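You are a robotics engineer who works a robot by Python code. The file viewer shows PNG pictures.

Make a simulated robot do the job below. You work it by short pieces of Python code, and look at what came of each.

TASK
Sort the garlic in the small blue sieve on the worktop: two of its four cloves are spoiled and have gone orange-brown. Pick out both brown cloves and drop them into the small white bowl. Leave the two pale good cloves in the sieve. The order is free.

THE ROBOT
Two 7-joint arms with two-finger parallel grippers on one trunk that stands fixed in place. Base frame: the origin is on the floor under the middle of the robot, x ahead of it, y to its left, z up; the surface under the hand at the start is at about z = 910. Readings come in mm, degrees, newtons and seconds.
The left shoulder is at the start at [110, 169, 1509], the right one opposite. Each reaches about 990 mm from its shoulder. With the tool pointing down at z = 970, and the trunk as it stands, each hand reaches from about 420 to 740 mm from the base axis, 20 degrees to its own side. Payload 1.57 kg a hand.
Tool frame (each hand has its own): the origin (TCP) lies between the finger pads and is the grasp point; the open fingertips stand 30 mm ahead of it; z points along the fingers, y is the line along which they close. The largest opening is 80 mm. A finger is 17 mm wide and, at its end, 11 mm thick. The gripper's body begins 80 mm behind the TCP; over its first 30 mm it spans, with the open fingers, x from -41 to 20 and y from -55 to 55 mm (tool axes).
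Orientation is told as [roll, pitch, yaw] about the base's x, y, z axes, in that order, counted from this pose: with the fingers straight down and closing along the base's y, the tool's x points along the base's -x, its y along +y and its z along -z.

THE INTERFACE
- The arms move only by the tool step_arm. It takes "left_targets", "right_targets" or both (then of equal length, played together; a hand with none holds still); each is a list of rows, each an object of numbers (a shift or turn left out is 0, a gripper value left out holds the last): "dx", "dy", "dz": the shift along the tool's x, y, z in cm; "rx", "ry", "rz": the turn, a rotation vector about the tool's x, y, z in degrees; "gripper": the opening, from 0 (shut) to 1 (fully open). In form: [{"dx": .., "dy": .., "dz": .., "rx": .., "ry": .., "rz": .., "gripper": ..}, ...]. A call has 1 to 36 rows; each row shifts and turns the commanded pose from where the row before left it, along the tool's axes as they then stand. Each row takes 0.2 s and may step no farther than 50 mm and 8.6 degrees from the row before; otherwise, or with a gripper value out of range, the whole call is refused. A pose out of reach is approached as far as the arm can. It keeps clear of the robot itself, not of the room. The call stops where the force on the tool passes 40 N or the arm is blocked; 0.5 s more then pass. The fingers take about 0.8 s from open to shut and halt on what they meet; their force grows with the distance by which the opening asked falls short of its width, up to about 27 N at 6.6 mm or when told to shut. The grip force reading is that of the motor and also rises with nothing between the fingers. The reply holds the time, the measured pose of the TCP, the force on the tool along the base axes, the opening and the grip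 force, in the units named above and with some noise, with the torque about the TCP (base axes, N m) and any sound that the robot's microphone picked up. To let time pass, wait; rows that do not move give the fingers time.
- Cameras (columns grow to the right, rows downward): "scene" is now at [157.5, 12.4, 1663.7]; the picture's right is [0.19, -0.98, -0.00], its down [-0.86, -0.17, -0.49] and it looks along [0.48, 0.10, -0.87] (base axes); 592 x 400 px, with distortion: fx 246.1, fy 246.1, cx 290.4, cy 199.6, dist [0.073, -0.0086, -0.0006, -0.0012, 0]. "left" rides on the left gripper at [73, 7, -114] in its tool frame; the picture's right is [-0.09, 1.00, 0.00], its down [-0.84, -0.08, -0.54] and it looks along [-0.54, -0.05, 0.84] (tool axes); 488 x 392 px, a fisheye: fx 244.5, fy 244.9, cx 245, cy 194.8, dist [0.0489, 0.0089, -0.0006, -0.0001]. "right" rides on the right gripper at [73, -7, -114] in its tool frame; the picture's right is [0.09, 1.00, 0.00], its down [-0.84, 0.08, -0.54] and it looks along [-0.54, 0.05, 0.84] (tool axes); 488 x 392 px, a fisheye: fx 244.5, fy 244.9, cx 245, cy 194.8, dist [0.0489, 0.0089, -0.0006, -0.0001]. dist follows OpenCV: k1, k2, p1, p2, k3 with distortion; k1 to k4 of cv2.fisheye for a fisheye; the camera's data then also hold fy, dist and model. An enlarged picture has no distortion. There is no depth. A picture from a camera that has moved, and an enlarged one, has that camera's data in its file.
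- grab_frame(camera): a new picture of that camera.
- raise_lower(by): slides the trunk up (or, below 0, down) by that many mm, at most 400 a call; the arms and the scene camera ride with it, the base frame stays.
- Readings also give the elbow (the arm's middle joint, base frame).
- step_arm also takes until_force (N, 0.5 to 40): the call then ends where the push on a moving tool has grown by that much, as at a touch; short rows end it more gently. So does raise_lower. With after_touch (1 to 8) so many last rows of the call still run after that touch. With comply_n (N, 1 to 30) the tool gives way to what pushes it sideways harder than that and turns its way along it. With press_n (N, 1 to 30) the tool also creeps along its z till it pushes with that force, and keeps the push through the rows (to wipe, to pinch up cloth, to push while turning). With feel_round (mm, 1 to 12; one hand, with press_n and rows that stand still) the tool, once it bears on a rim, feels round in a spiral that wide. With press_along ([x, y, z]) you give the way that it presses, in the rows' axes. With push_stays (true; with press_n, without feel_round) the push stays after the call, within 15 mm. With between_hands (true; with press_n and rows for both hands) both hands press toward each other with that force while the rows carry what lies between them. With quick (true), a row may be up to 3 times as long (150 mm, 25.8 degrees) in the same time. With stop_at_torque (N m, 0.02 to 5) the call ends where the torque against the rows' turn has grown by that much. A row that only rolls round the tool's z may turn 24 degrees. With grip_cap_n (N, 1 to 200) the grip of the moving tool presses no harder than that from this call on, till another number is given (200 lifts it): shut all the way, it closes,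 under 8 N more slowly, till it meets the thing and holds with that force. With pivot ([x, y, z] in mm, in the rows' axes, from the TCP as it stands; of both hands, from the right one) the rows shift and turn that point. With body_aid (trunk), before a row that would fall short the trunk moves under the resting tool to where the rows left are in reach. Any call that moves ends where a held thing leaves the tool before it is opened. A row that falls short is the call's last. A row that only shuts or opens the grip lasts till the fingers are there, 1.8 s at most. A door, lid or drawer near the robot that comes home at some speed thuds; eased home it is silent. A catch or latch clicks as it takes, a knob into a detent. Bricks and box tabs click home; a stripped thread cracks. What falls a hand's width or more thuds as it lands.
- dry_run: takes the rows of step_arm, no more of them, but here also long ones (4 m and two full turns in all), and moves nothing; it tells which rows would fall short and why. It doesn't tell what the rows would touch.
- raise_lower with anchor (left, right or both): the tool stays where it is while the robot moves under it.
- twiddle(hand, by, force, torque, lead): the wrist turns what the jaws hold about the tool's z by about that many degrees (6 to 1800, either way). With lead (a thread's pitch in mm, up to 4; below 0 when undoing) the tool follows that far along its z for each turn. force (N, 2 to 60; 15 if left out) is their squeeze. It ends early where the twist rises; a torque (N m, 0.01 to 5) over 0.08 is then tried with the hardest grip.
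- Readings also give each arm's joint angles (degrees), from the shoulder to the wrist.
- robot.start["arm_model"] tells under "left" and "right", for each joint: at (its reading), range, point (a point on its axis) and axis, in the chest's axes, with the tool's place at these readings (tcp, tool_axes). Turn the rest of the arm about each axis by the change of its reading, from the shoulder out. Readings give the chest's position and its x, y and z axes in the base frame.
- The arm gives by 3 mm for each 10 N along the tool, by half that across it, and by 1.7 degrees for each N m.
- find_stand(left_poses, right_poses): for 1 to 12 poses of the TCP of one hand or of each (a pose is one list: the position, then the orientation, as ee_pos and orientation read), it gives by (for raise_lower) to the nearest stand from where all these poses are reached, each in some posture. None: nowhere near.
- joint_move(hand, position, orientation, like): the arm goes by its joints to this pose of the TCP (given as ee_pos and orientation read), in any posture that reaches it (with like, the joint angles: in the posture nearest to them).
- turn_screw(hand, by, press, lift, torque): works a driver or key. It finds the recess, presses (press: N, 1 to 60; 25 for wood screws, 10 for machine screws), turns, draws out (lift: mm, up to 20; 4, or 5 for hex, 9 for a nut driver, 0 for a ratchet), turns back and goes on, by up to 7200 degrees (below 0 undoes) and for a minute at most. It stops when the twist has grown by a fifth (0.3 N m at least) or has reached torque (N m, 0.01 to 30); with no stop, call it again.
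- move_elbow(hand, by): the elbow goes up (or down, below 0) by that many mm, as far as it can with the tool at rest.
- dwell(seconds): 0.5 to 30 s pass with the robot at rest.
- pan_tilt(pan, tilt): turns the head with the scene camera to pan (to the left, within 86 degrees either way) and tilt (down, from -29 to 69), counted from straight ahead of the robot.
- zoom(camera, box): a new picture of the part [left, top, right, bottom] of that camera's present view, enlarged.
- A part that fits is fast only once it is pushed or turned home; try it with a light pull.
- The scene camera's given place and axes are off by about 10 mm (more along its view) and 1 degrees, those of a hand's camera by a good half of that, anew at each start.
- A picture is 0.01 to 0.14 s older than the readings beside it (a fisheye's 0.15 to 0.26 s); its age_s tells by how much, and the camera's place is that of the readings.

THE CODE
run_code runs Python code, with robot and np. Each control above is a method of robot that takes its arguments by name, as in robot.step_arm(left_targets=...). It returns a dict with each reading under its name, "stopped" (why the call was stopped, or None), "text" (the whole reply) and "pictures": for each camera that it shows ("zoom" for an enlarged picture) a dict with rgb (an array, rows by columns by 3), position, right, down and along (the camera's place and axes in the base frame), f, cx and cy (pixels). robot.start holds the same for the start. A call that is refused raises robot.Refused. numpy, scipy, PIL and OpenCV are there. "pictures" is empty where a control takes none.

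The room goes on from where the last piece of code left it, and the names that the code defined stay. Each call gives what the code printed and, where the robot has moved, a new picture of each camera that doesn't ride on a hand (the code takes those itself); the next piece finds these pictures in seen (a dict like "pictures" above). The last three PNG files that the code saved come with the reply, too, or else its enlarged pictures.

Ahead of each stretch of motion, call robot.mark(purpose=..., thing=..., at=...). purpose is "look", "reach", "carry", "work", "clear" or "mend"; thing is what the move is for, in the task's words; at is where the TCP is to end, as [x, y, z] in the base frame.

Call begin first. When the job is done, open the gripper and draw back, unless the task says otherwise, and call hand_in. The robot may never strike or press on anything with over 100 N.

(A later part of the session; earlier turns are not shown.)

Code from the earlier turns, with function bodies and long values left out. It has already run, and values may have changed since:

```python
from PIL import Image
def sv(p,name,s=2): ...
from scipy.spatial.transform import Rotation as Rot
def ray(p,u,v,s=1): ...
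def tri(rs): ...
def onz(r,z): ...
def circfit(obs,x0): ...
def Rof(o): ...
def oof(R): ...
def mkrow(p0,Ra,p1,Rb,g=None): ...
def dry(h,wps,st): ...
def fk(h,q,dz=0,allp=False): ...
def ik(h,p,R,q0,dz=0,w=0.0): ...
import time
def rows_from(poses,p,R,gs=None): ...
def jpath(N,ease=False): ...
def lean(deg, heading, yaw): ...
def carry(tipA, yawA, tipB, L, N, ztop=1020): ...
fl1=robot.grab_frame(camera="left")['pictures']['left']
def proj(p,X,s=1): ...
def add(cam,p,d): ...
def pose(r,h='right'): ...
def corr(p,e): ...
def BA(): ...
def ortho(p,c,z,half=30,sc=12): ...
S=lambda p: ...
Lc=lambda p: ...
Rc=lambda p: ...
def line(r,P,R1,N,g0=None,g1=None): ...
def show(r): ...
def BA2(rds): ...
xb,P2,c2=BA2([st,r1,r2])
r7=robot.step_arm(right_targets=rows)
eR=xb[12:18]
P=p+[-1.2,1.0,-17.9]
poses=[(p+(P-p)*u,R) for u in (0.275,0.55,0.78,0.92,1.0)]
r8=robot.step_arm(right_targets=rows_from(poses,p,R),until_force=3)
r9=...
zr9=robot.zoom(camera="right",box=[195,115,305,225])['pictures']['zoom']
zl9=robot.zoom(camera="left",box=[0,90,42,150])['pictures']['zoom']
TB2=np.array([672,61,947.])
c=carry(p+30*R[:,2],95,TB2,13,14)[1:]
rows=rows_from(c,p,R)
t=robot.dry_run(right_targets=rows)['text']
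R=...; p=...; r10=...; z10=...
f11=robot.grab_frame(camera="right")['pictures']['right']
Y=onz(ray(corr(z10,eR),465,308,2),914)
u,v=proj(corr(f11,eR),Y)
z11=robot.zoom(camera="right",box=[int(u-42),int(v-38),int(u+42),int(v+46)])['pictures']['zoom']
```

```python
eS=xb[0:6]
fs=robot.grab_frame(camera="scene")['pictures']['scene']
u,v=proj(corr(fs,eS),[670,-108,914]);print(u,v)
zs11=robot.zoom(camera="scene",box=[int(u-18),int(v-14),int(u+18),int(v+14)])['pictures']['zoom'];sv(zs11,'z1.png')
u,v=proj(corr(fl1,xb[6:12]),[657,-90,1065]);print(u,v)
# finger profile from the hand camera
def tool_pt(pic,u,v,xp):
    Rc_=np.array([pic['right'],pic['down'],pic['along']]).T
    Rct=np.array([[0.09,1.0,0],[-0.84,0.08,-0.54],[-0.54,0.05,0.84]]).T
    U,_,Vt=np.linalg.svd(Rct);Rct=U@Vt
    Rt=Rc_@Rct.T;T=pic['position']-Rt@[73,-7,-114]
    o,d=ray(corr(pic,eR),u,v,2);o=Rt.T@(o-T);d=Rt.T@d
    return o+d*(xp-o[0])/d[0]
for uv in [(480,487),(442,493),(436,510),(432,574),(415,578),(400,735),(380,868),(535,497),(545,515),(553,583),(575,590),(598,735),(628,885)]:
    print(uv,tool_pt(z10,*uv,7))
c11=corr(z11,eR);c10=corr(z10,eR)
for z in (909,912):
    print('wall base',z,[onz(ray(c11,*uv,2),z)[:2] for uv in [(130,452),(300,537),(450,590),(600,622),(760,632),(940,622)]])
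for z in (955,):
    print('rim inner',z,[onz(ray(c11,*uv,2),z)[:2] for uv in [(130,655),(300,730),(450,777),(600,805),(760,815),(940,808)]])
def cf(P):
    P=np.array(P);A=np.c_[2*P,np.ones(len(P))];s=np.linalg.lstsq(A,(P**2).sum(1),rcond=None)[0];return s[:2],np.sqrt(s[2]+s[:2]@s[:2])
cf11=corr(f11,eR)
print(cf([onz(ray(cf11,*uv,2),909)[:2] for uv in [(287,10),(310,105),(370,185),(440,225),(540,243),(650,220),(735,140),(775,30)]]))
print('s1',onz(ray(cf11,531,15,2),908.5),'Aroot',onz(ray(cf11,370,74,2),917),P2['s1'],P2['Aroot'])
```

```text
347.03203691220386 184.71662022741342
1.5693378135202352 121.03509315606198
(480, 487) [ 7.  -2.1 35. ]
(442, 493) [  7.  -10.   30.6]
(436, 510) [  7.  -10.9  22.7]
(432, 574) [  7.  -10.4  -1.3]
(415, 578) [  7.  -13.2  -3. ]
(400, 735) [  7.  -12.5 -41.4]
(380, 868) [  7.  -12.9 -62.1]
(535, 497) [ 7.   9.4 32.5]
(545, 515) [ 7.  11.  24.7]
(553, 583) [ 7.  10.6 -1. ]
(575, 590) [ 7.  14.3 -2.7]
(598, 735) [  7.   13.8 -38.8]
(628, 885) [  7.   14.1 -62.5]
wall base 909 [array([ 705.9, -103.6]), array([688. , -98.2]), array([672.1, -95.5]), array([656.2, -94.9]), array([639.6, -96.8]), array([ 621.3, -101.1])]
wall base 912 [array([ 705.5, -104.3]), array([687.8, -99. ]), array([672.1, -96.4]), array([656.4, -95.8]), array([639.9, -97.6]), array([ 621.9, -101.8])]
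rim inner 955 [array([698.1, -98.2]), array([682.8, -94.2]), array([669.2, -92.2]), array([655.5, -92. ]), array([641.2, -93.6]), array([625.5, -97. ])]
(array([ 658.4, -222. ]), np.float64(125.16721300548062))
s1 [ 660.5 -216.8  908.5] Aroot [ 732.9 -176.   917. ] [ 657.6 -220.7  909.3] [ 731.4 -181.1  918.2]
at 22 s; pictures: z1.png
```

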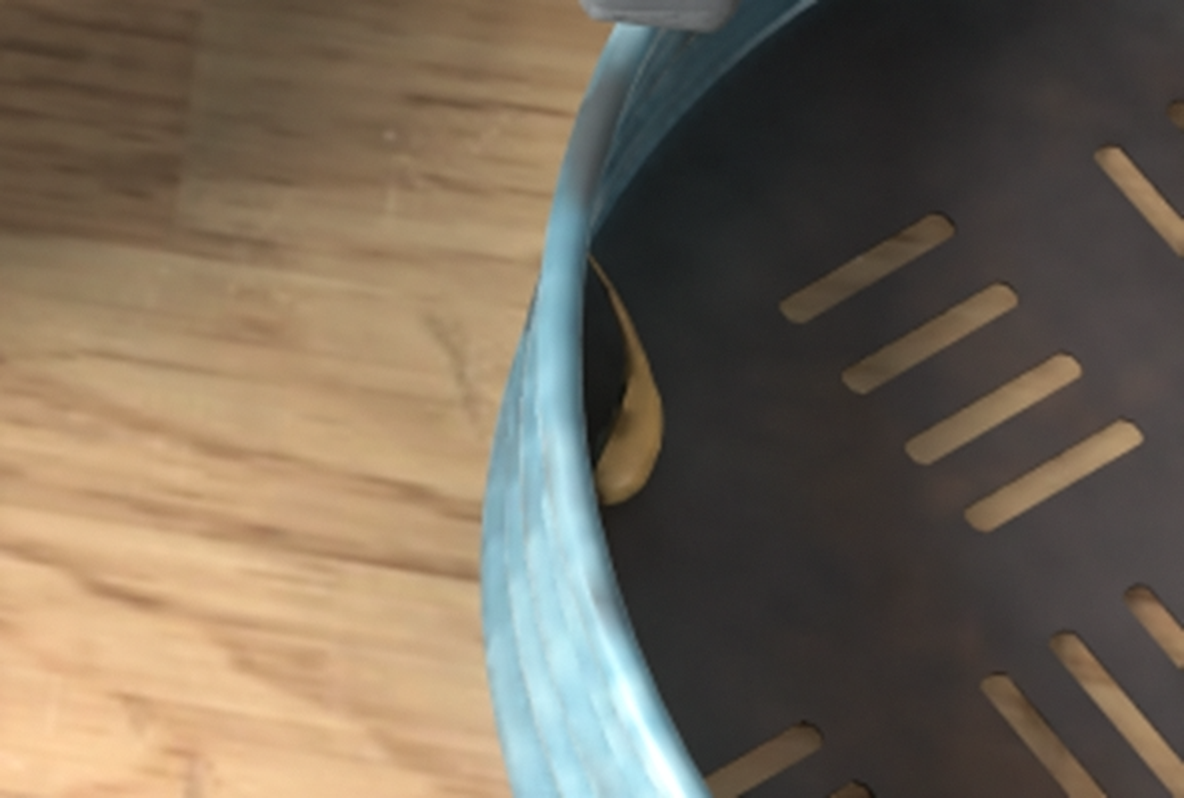

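```python
p,R=pose(r10)
RG=lean(5,85,-6);print(oof(RG),RG[:,2])
tip0=p+30*R[:,2];tip1=np.array([666,-128,936.])
rv=Rot.from_matrix(R.T@RG).as_rotvec();N=13;poses=[]
sm=lambda u:(lambda w:3*w*w-2*w**3)(np.clip(u,0,1))
for i in range(1,N+1):
    u=i/N;Ri=R@Rot.from_rotvec(rv*min(1,i/12.2)).as_matrix()
    tp=tip0+(tip1-tip0)*np.array([sm(u/0.6),sm(u/0.6),sm((u-0.1)/0.9)])
    poses.append((tp-30*Ri[:,2],Ri));print(tp,oof(Ri))
rows=rows_from(poses,p,R,[0.25]*N)
t=robot.dry_run(right_targets=rows+[dict(dz=2.4,dy=0.8)])['text'];print(t)
if 'every row' in t:
    robot.mark(purpose="mend",thing="second brown clove, fallen back into the sieve",at=poses[-1][0].tolist())
    r12=robot.step_arm(right_targets=rows);show(r12)
    time.sleep(0.6)
    z12=robot.zoom(camera="right",box=[195,95,335,235])['pictures']['zoom'];sv(z12,'r.png')
    f12=robot.grab_frame(camera="right")['pictures']['right'];sv(f12,'f.png')
    Image.fromarray(ortho(corr(z12,eR),[670,-115],913.5,40)).save('o.png');print(z12['position'])
```

```text
[ 5.   0.1 -6. ] [ 0.   0.1 -1. ]
[ 657.9  -92.  1024.8] [-1.  -0.5 85.7]
[ 658.9  -96.5 1023.9] [-0.5 -0.9 77.5]
[ 660.3 -102.7 1019.7] [ 0.  -1.1 69.3]
[ 661.9 -109.9 1012.8] [ 0.6 -1.3 61.2]
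[ 663.5 -116.9 1003.8] [ 1.2 -1.5 53. ]
[ 664.9 -122.9  993.3] [ 1.8 -1.5 44.8]
[ 665.8 -126.9  982.1] [ 2.4 -1.4 36.6]
[ 666.  -128.   970.8] [ 3.  -1.3 28.4]
[ 666. -128.  960.] [ 3.5 -1.1 20.2]
[ 666.  -128.   950.5] [ 4.  -0.8 12. ]
[ 666.  -128.   942.9] [ 4.5 -0.4  3.8]
[ 666.  -128.   937.8] [ 4.9 -0.  -4.4]
[ 666. -128.  936.] [ 5.   0.1 -6. ]
every row is in reach
{'stopped': None, 'time_s': 25.6, 'right_ee_pos': [665.3, -132.3, 966.9], 'right_orientation': [5.1, -0.1, -6.1], 'right_wrist_force': [-0.2, -0.2, -0.4], 'right_width': 20.1, 'right_grip_force': 0.0, 'right_joint angles': [27.3, 32.8, -21.0, -9.4, 12.3, -19.1, 14.0], 'chest position': [5.8, -0.3, 1425.7]}
[]
[ 591.2 -142.7 1078.9]
at 26 s; pictures: scene, r.png, f.png, o.png
```

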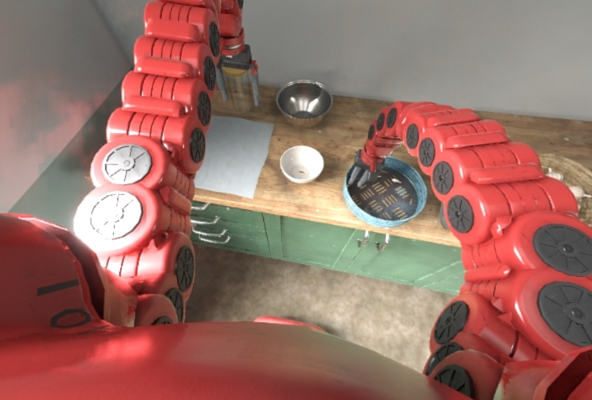

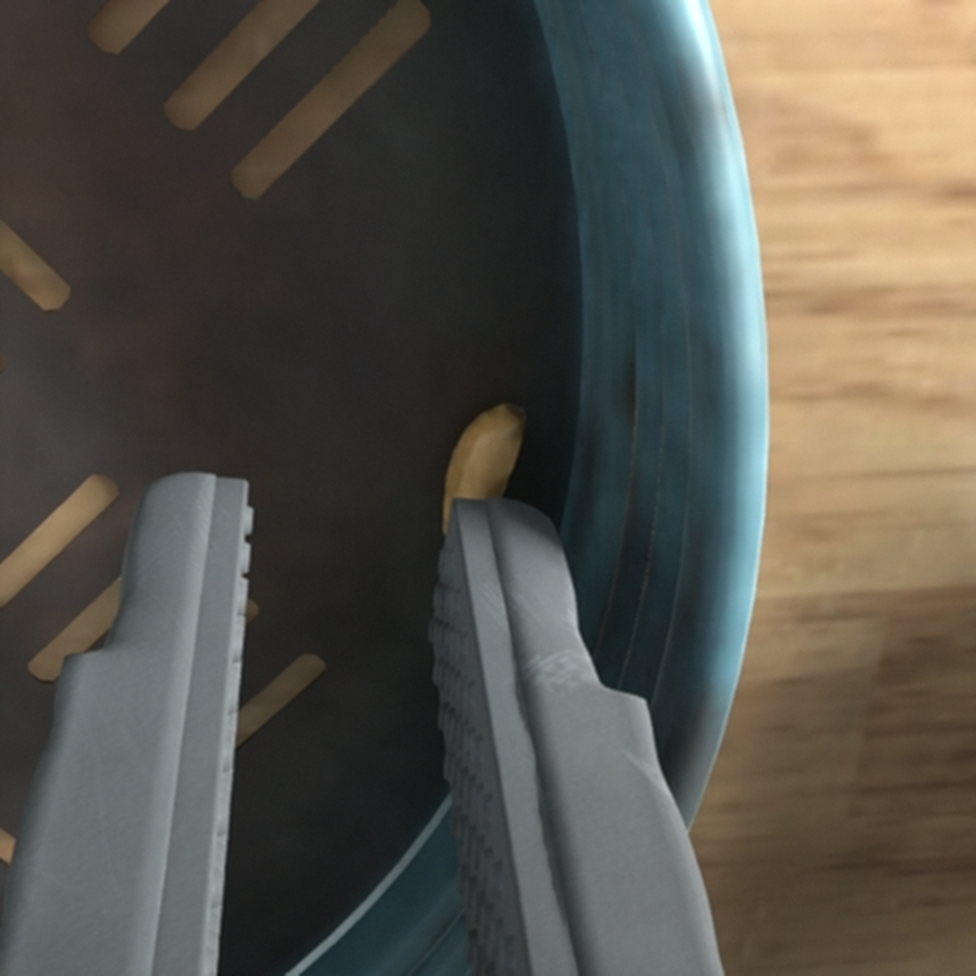

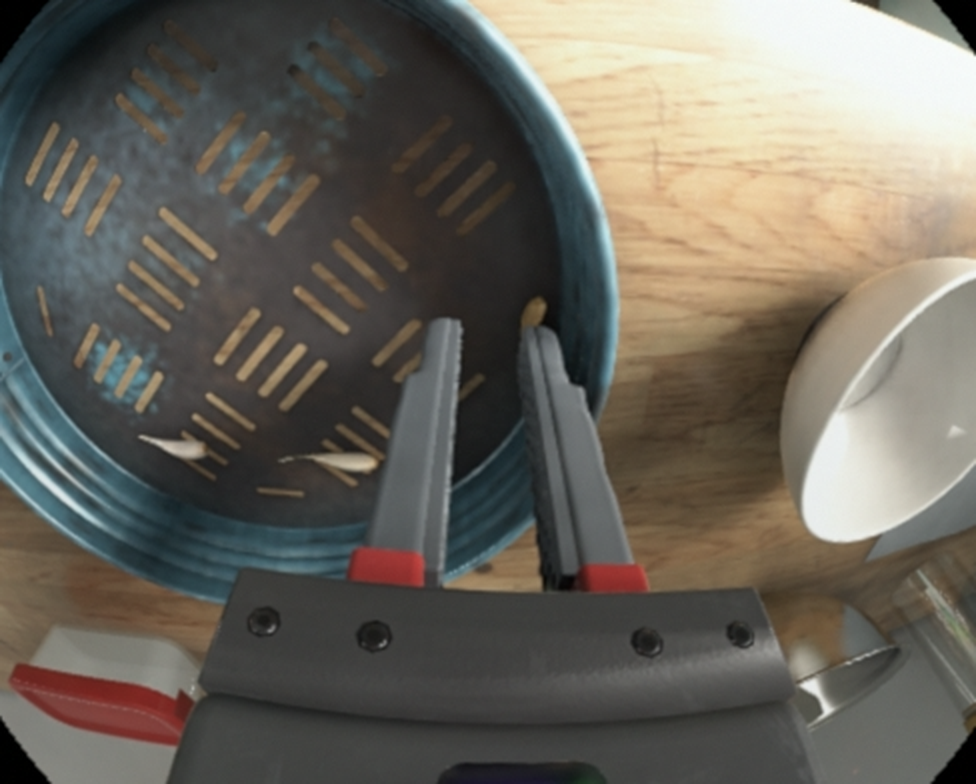

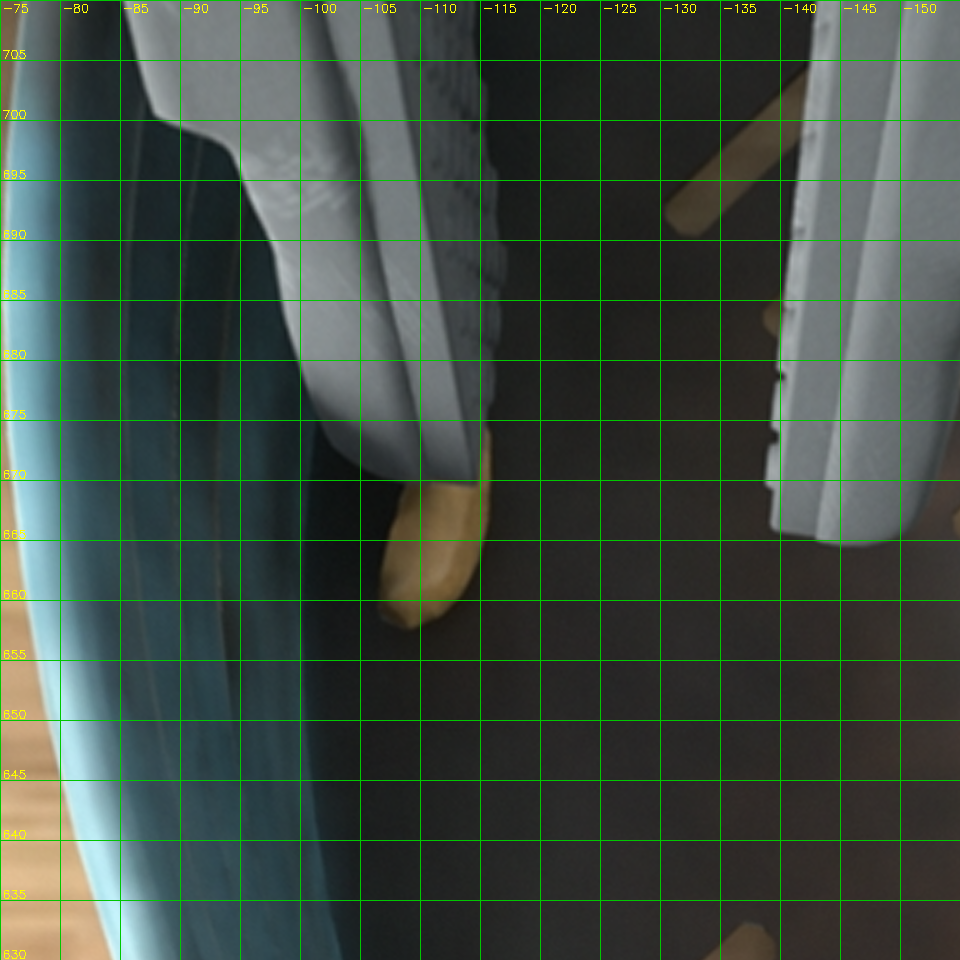

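```python
Rct=np.array([[0.09,1.0,0],[-0.84,0.08,-0.54],[-0.54,0.05,0.84]]).T
U_,_,Vt_=np.linalg.svd(Rct);Rct=U_@Vt_
def picpose(pic):
    Rt=np.array([pic['right'],pic['down'],pic['along']]).T@Rct.T;return pic['position']-Rt@[73,-7,-114],Rt
def on_toolz(pic,u,v,zt):
    T,Rt=picpose(pic);o,d=ray(corr(pic,eR),u,v,2);o2=Rt.T@(o-T);d2=Rt.T@d;s=(zt-o2[2])/d2[2];return o+s*d,o2+s*d2
T,Rt=picpose(z12);print(T,oof(Rt))
c12=corr(z12,eR)
print('outer finger inner corner',*on_toolz(z12,455,500,35))
print('outer finger back',*on_toolz(z12,558,530,34))
print('outer finger step',*on_toolz(z12,645,700,3))
print('inner finger inner corner',*on_toolz(z12,248,480,35))
print('wall',[onz(ray(c12,*uv,2),908.5)[:2] for uv in [(560,115),(578,230),(582,350),(576,450),(562,530),(440,805),(290,970)]])
print('clove',[onz(ray(c12,*uv,2),912.5)[:2] for uv in [(525,415),(508,403),(518,455),(502,497),(470,425),(450,462),(443,520)]])
print('rim outer',[onz(ray(c12,*uv,2),954)[:2] for uv in [(750,185),(766,330),(768,480),(752,620),(715,770)]])
print('rim outer prev',[onz(ray(c11,*uv,2),954)[:2] for uv in [(130,692),(300,767),(450,815),(600,843),(760,853),(940,846)]])
print('slot ends now',[onz(ray(c12,*uv,2),908.5)[:2] for uv in [(320,660),(238,192),(422,3)]])
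print('slot ends prev',[onz(ray(c11,*uv,2),908.5)[:2] for uv in [(272,222),(908,250)]])
print('root',tri([ray(c12,520,410,2),(ray(c11,600,547,2)[0]+[0,-3.5,0],ray(c11,600,547,2)[1])]))
zc=robot.zoom(camera="right",box=[235,130,305,200])['pictures']['zoom']
im=np.clip((zc['rgb']/255.)**0.7*270,0,255).astype('u1');Image.fromarray(im).resize((976,976),Image.LANCZOS).save('r.png')
zs12=robot.zoom(camera="scene",box=[329,166,373,200])['pictures']['zoom'];sv(zs12,'z1.png')
```

```text
[ 665.7 -133.2  966.1] [ 5.2 -0.1 -6. ]
outer finger inner corner [ 660.4 -117.8  932.3] [ 7.  11.7 35. ]
outer finger back [ 663.5 -106.8  934.3] [ 5.  23.1 34. ]
outer finger step [ 664.9 -105.3  965.6] [ 3.7 27.5  3. ]
inner finger inner corner [ 657.9 -139.7  930.3] [  7.2 -10.5  35. ]
wall [array([ 626.7, -103.7]), array([ 639.3, -100.7]), array([653.5, -99.1]), array([666.3, -98.8]), array([677.2, -99.7]), array([ 719.8, -114. ]), array([ 749.1, -135.8])]
clove [array([ 659.7, -106.3]), array([ 658.1, -108.4]), array([ 664.8, -106.9]), array([ 670.2, -108.5]), array([ 660.6, -112.8]), array([ 665.3, -115. ]), array([ 672.9, -115.6])]
rim outer [array([621.8, -97.9]), array([634.4, -94.6]), array([649. , -92.3]), array([664.1, -91.6]), array([682.2, -93. ])]
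rim outer prev [array([698. , -94.6]), array([682.5, -90.5]), array([668.6, -88.4]), array([654.8, -88.1]), array([640.3, -89.7]), array([624.4, -93.2])]
slot ends now [array([ 694.6, -130.6]), array([ 633.8, -138.9]), array([ 615.1, -119.1])]
slot ends prev [array([ 694. , -127.1]), array([ 633.2, -135.2])]
root (array([ 657.8, -107.6,  915.2]), [0.0, 0.0])
at 26 s; pictures: r.png, z1.png
```

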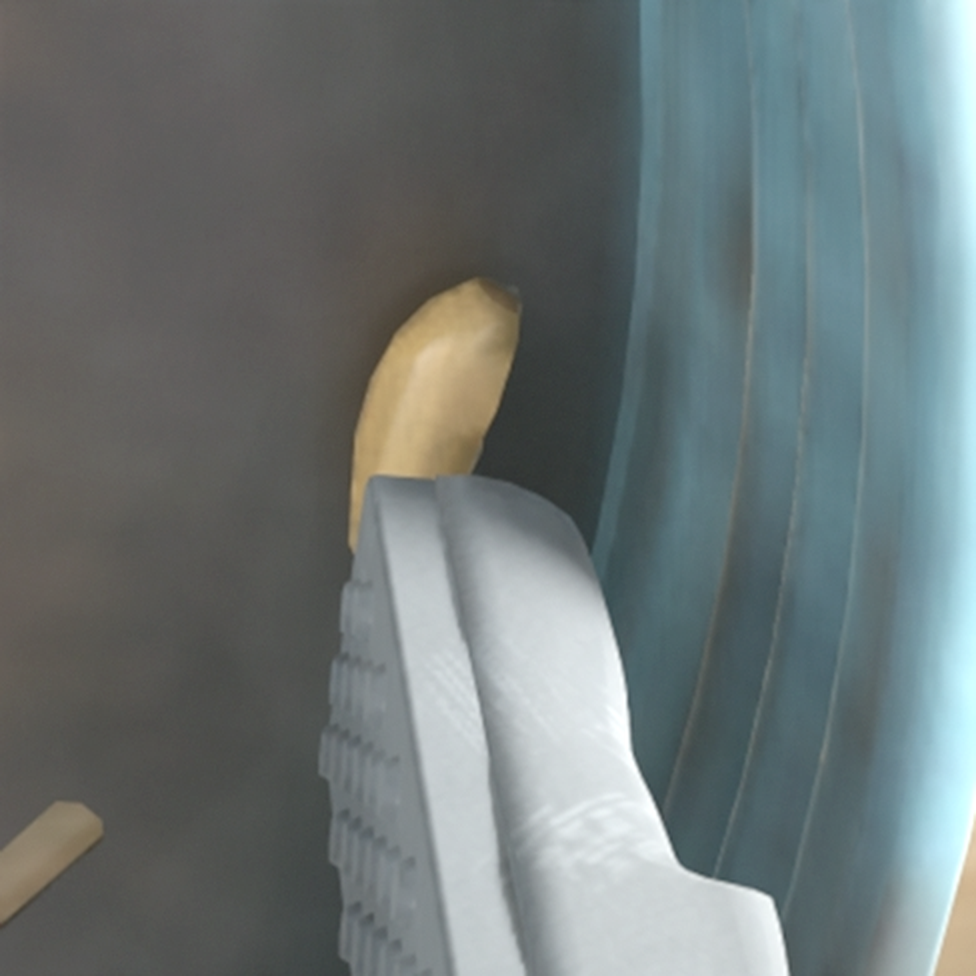

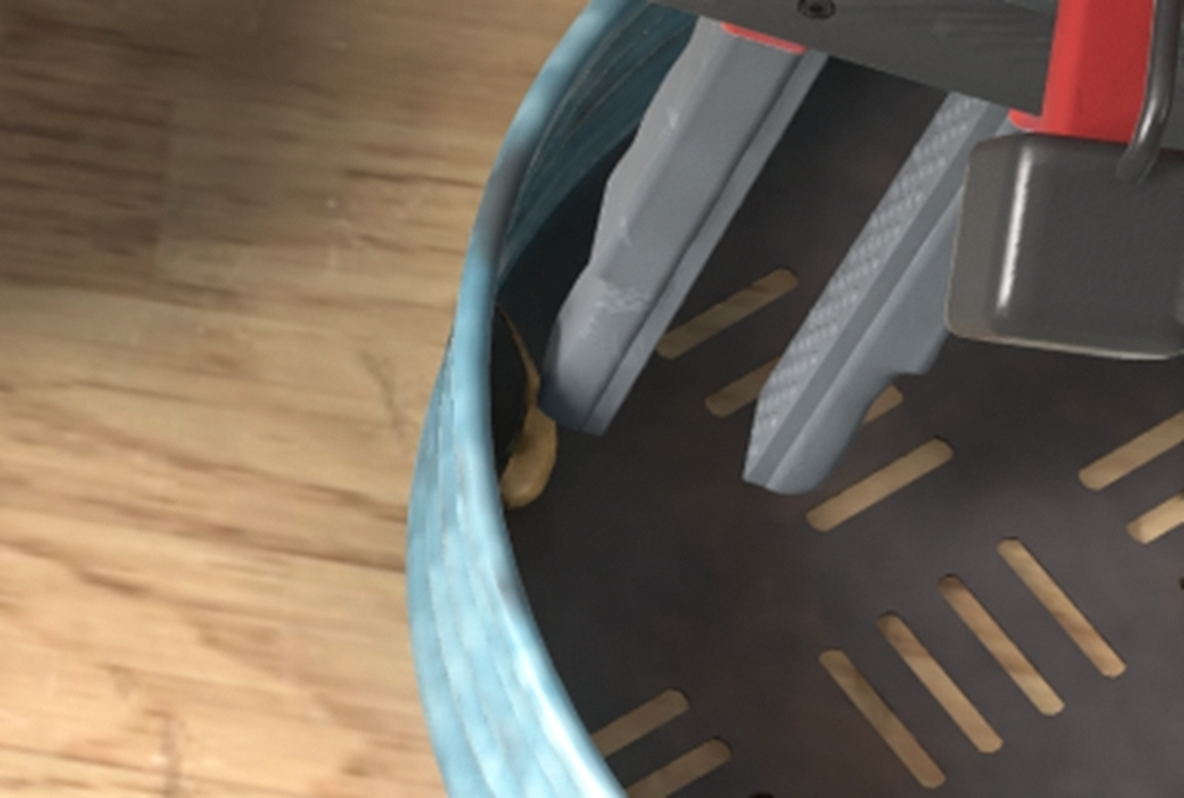

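```python
p,R=pose(r12);tip=p+35*R[:,2]
R2=Rot.from_rotvec([-2,0,0],degrees=True).as_matrix()@R
Rh=Rot.from_rotvec([-1,0,0],degrees=True).as_matrix()@R
steps=[([2,2.7,-3],Rh),([3.8,5.2,-6.5],R2),([4.8,6.7,-10],R2),([5,7.2,-12.5],R2)]+[([5,7.2,-12.5-k],R2) for k in np.arange(1,10)]
poses=[(tip+d-35*Ri[:,2],Ri) for d,Ri in steps]
robot.mark(purpose="mend",thing="second brown clove, fallen back into the sieve",at=poses[-1][0].tolist())
r13=robot.step_arm(right_targets=rows_from(poses,p,R),until_force=2);show(r13)
time.sleep(0.4)
def bright(pic,name):
    im=np.clip((pic['rgb']/255.)**0.7*265,0,255).astype('u1');Image.fromarray(im).resize((im.shape[1]*2,im.shape[0]*2),Image.LANCZOS).save(name)
z13=robot.zoom(camera="right",box=[200,115,305,220])['pictures']['zoom'];bright(z13,'r.png');print(picpose(z13)[0])
zs13=robot.zoom(camera="scene",box=[329,166,373,200])['pictures']['zoom'];sv(zs13,'z1.png')
```

```text
{'stopped': "stopped in row 11 (right hand): the force on the tool changed by as much as was asked; the commanded pose now lies on the row's line, as far along as the tool got", 'time_s': 28.3, 'right_ee_pos': [670.6, -124.4, 949.6], 'right_orientation': [3.2, -0.1, -6.1], 'right_wrist_force': [0.3, 0.3, 1.3], 'right_width': 20.1, 'right_grip_force': 0.2, 'right_joint angles': [22.7, 31.1, -18.3, -7.9, 5.6, -19.9, 17.2], 'chest position': [5.6, -0.2, 1425.7]}
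[]
[ 671.7 -123.6  949.9]
at 28 s; pictures: scene, r.png, z1.png
```

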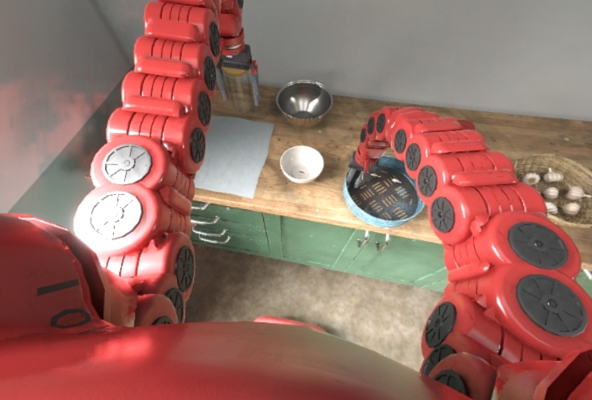

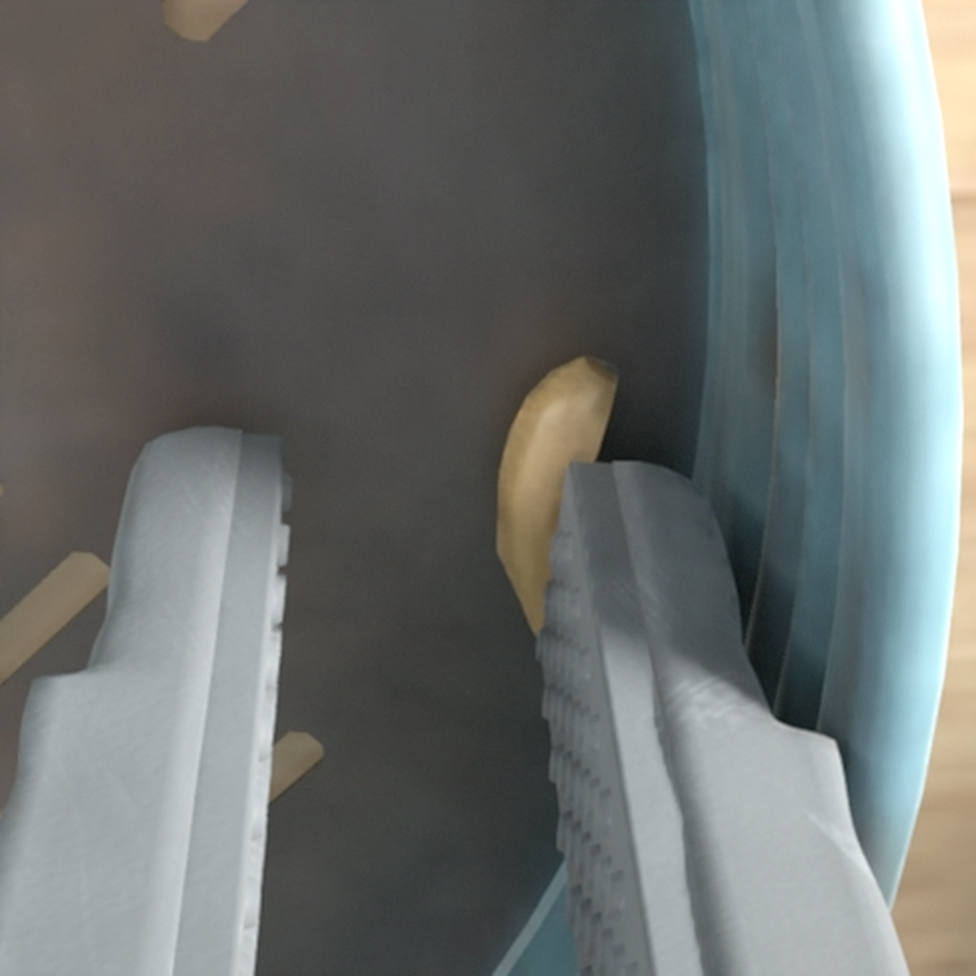

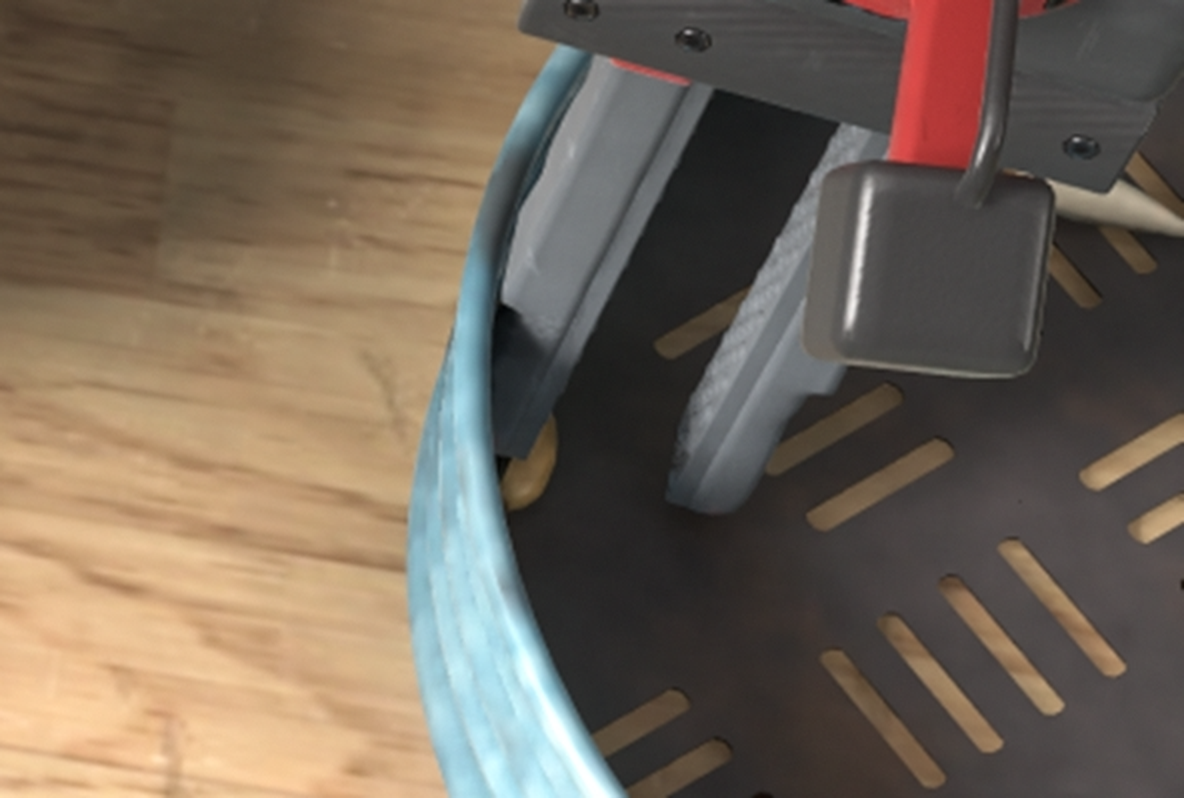

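```python
p,R=pose(r13)
poses=[(p+np.array([-0.1*k,-k,-min(0.7,0.3*k)]),R) for k in (1.5,3.5,6,8.5,10.5)]
robot.mark(purpose="mend",thing="second brown clove, away from the sieve's wall",at=poses[-1][0].tolist())
r14=robot.step_arm(right_targets=rows_from(poses,p,R),until_force=6);show(r14)
time.sleep(0.4)
z14=robot.zoom(camera="right",box=[200,115,305,220])['pictures']['zoom'];bright(z14,'r.png');print(picpose(z14)[0])
zs14=robot.zoom(camera="scene",box=[329,166,373,200])['pictures']['zoom'];sv(zs14,'z1.png')
Image.fromarray(ortho(corr(z14,eR),[670,-120],912.5,35)).save('o.png')
```

```text
{'stopped': None, 'time_s': 29.9, 'right_ee_pos': [671.0, -134.9, 950.7], 'right_orientation': [3.1, 0.0, -6.0], 'right_wrist_force': [-1.1, 0.3, 3.3], 'right_width': 20.1, 'right_grip_force': 0.1, 'right_joint angles': [23.5, 31.1, -18.1, -8.0, 5.8, -19.8, 16.0], 'chest position': [4.7, 0.0, 1424.4]}
[]
[ 671.5 -135.5  950.4]
at 30 s; pictures: scene, r.png, z1.png, o.png
```

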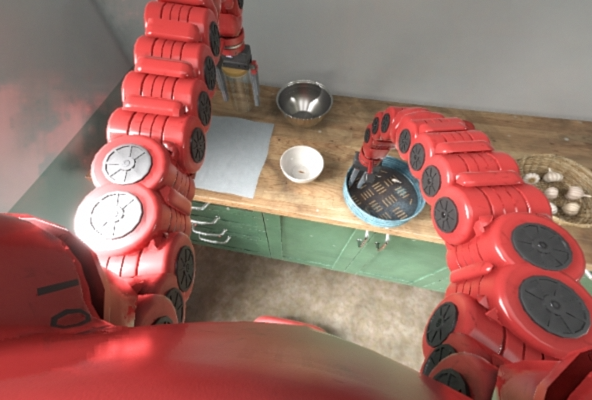

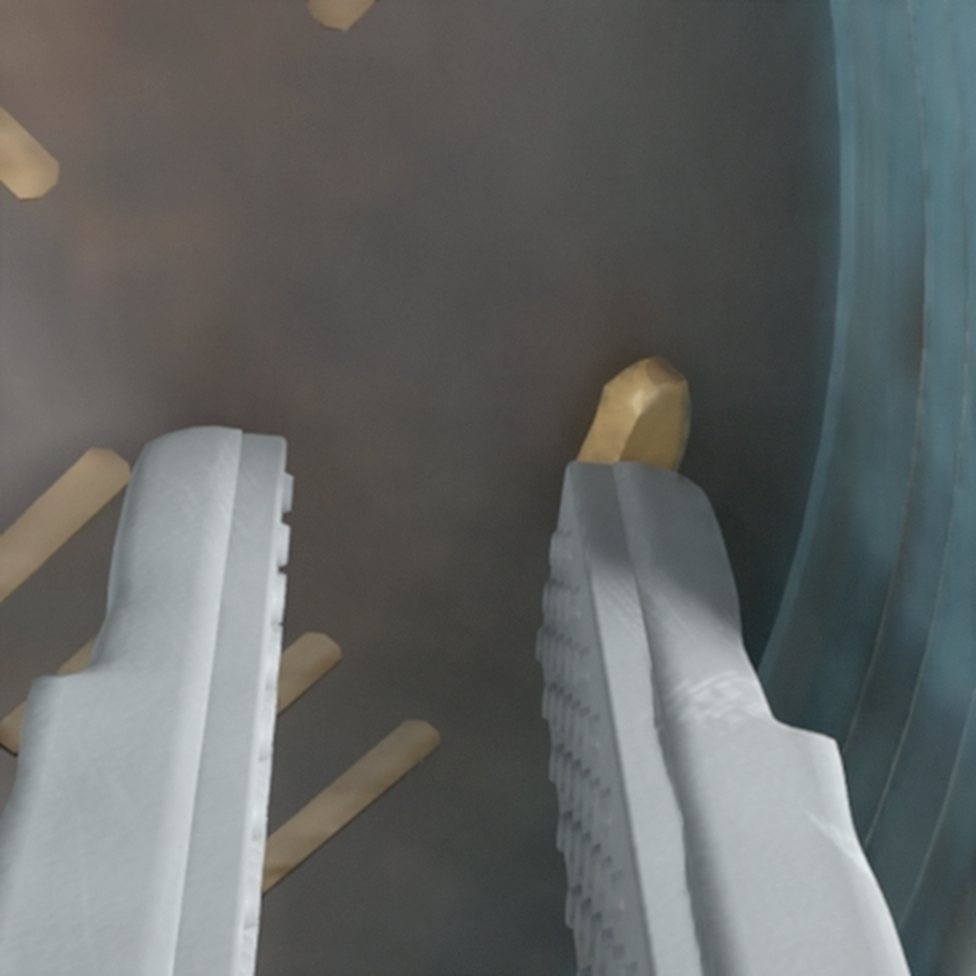

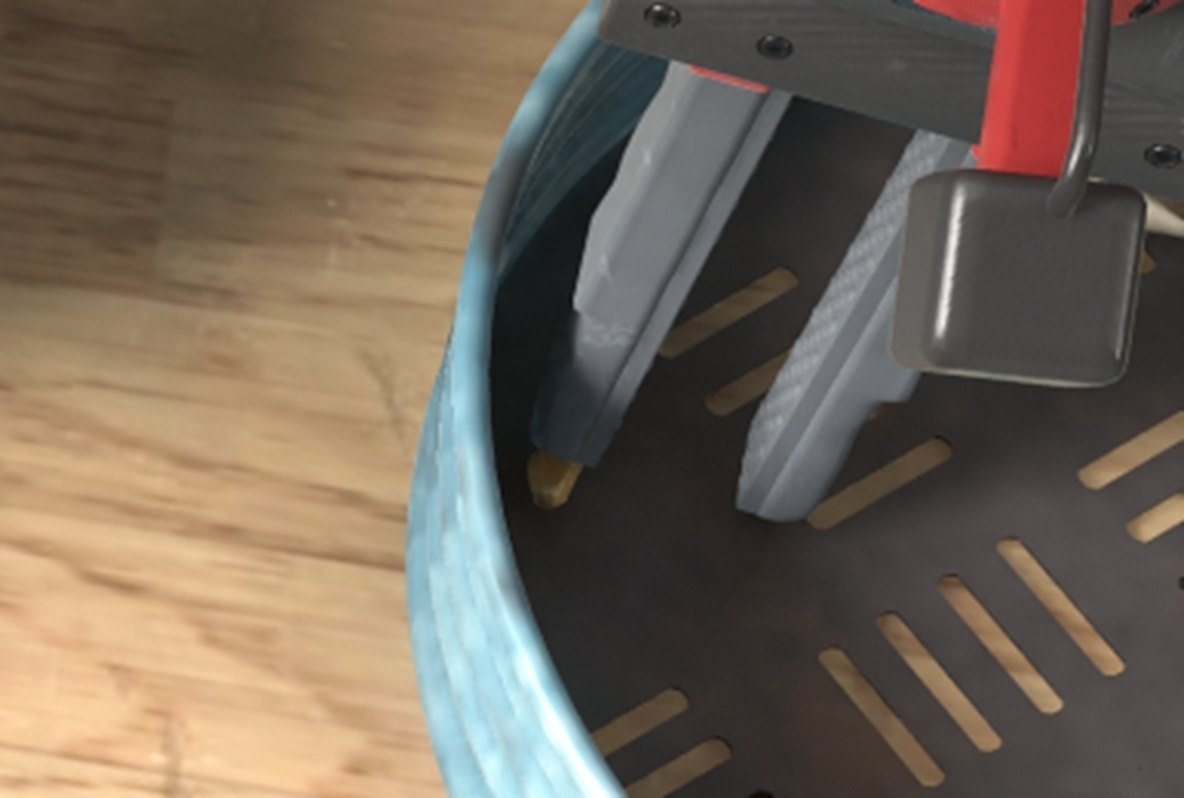

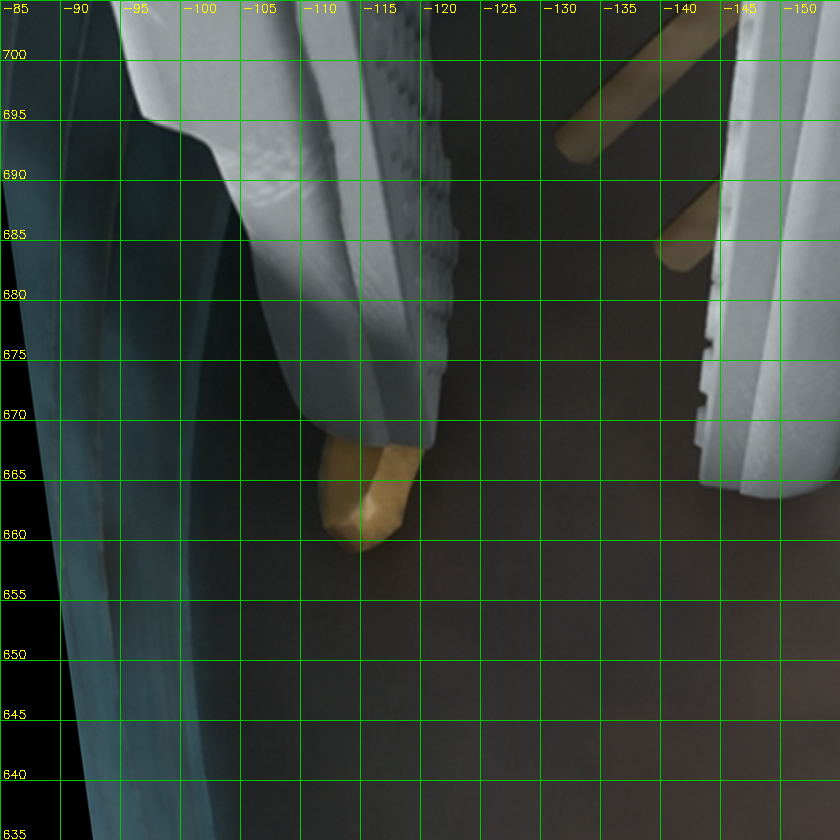

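```python
p,R=pose(r14)
poses=[(p+np.array([-0.15*k,-k,0]),R) for k in (1.5,3.5,6,8.5,10)]
robot.mark(purpose="mend",thing="second brown clove, away from the sieve's wall",at=poses[-1][0].tolist())
r15=robot.step_arm(right_targets=rows_from(poses,p,R),until_force=6);show(r15)
time.sleep(0.4)
z15=robot.zoom(camera="right",box=[210,115,320,225])['pictures']['zoom'];bright(z15,'r.png');print(picpose(z15)[0])
zs15=robot.zoom(camera="scene",box=[329,166,373,200])['pictures']['zoom'];sv(zs15,'z1.png')
Image.fromarray(ortho(corr(z15,eR),[670,-125],912.5,35)).save('o.png')
```

```text
{'stopped': None, 'time_s': 31.7, 'right_ee_pos': [668.1, -143.3, 948.2], 'right_orientation': [3.4, -0.1, -6.2], 'right_wrist_force': [0.5, 1.5, 3.8], 'right_width': 20.1, 'right_grip_force': 0.8, 'right_joint angles': [24.6, 31.4, -18.4, -8.6, 6.8, -19.3, 14.8], 'chest position': [4.8, 0.2, 1424.4]}
[]
[ 668.7 -141.9  948.7]
at 32 s; pictures: scene, r.png, z1.png, o.png
```

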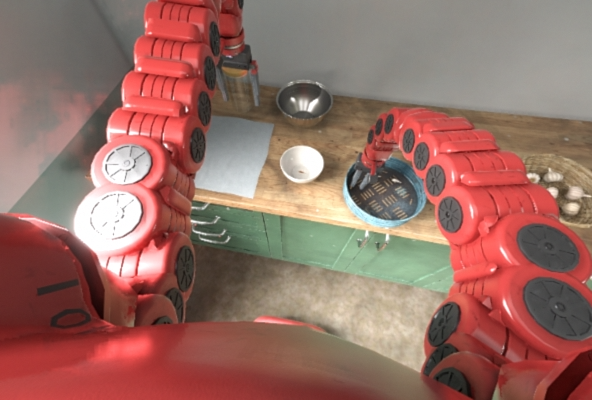

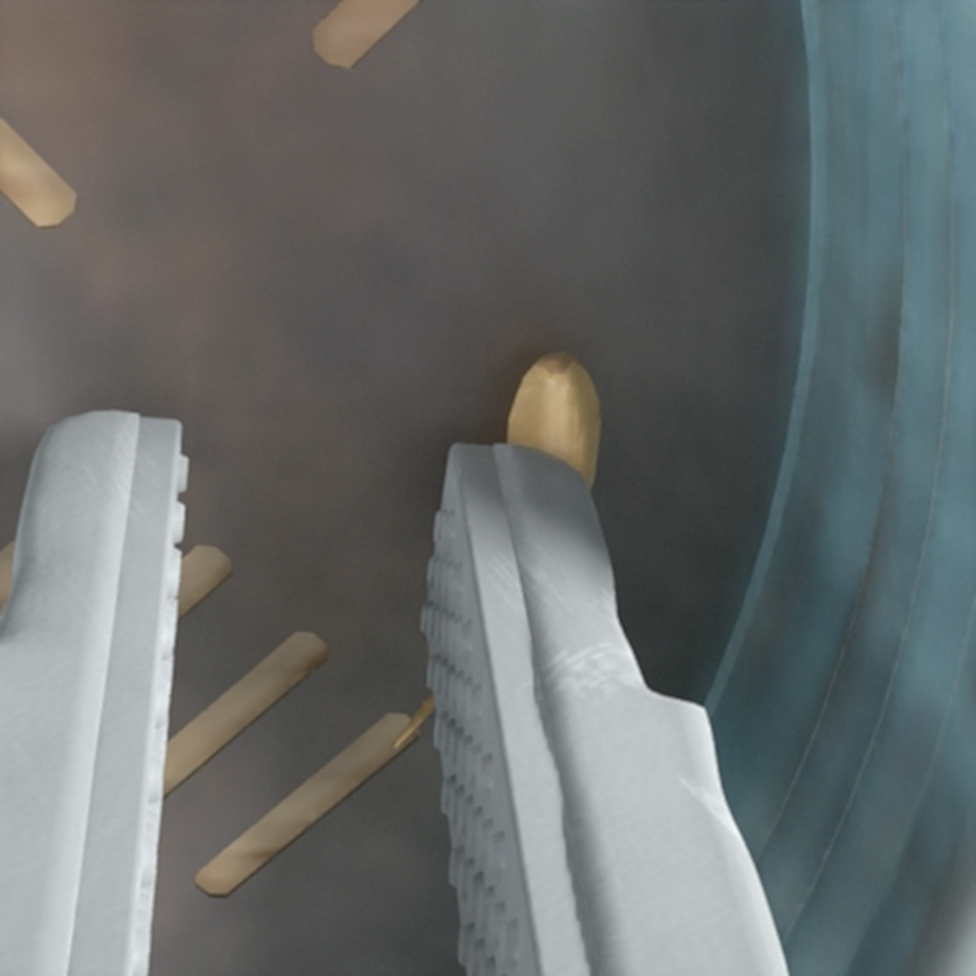

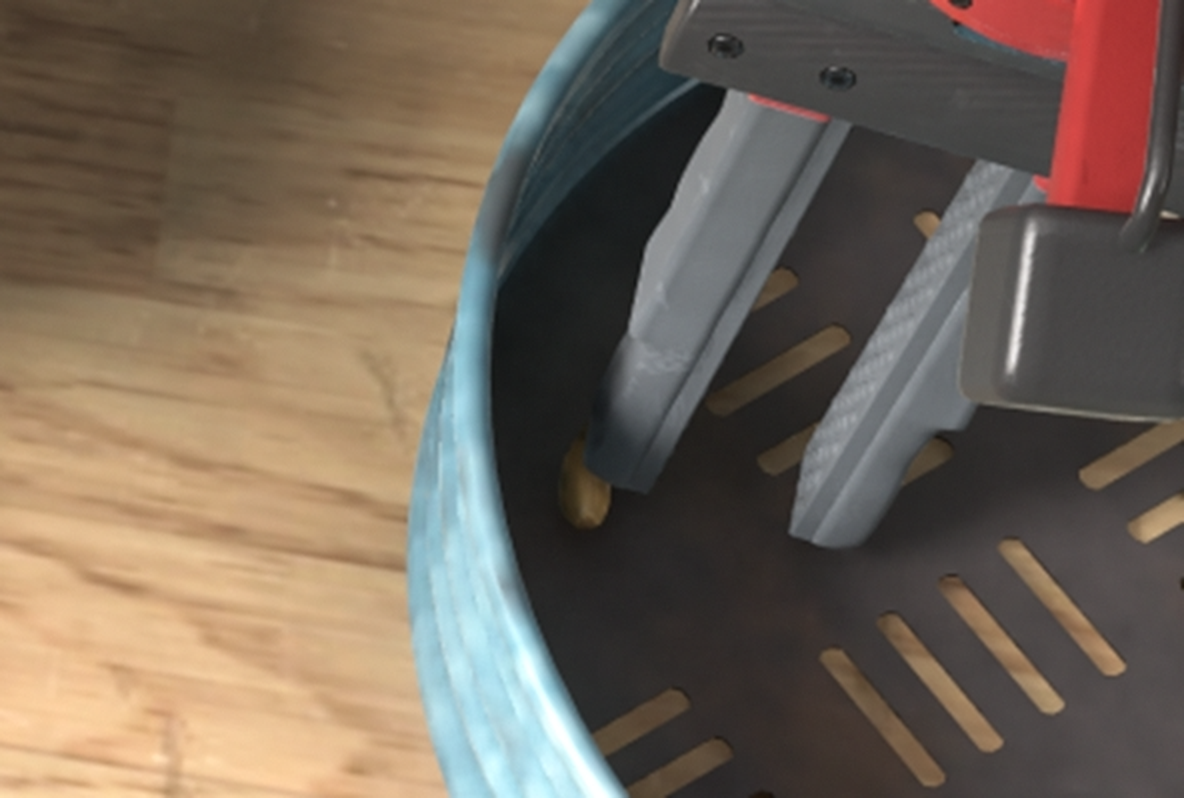

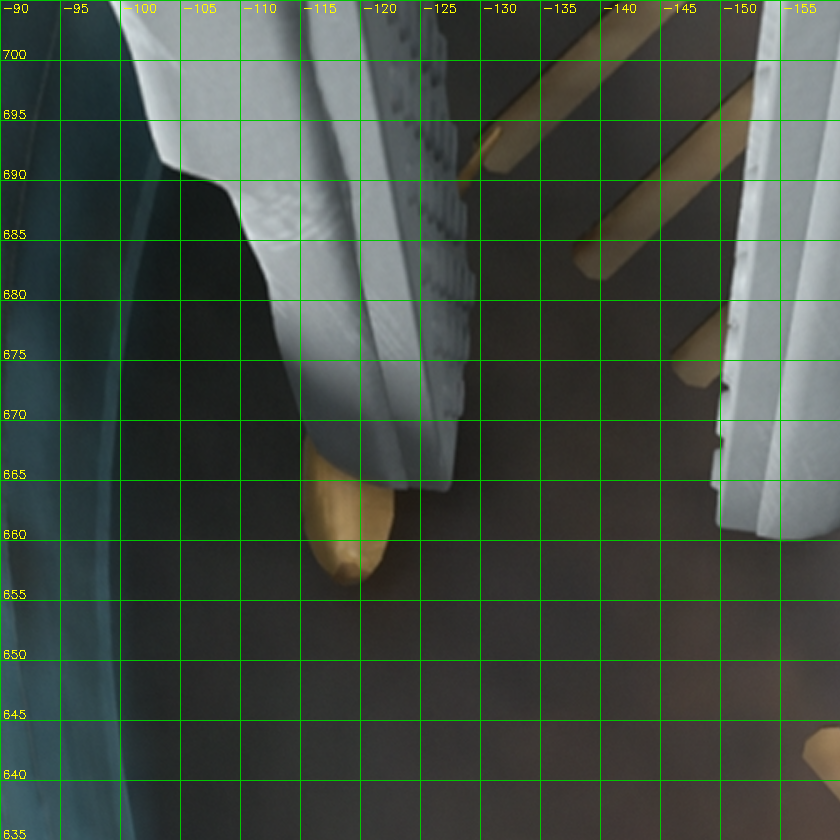

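```python
p,R=pose(r15);tip=p+35*R[:,2]
rx=lambda a:Rot.from_rotvec([a,0,0],degrees=True).as_matrix()@R
steps=[([0,0.3,2],rx(0)),([0,1,6.5],rx(0)),([0,6,9],rx(-0.8)),([-0.3,13,9],rx(-1.6)),([-0.5,18,8],rx(-2.2))]
poses=[(tip+d-35*Ri[:,2],Ri) for d,Ri in steps]
robot.mark(purpose="mend",thing="second brown clove, new grip",at=(poses[-1][0]-[0,0,12]).tolist())
r16=robot.step_arm(right_targets=rows_from(poses,p,R,[.25,.25,.19,.19,.19]));show(r16)
time.sleep(0.4)
z16=robot.zoom(camera="right",box=[200,115,305,220])['pictures']['zoom'];bright(z16,'r.png');print(picpose(z16)[0],oof(picpose(z16)[1]))
zs16=robot.zoom(camera="scene",box=[329,166,373,200])['pictures']['zoom'];sv(zs16,'z1.png')
Image.fromarray(ortho(corr(z16,eR),[670,-120],912.5,35)).save('o.png')
```

```text
{'stopped': None, 'time_s': 33.6, 'right_ee_pos': [668.1, -125.1, 957.7], 'right_orientation': [0.6, -0.2, -6.1], 'right_wrist_force': [-0.5, 0.4, -0.4], 'right_width': 14.3, 'right_grip_force': 0.0, 'right_joint angles': [21.3, 32.0, -18.6, -8.8, 4.7, -19.7, 19.4], 'chest position': [5.6, -0.1, 1425.2]}
[]
[ 669.6 -125.7  958.2] [ 0.6 -0.3 -6.2]
at 34 s; pictures: scene, r.png, z1.png, o.png
```

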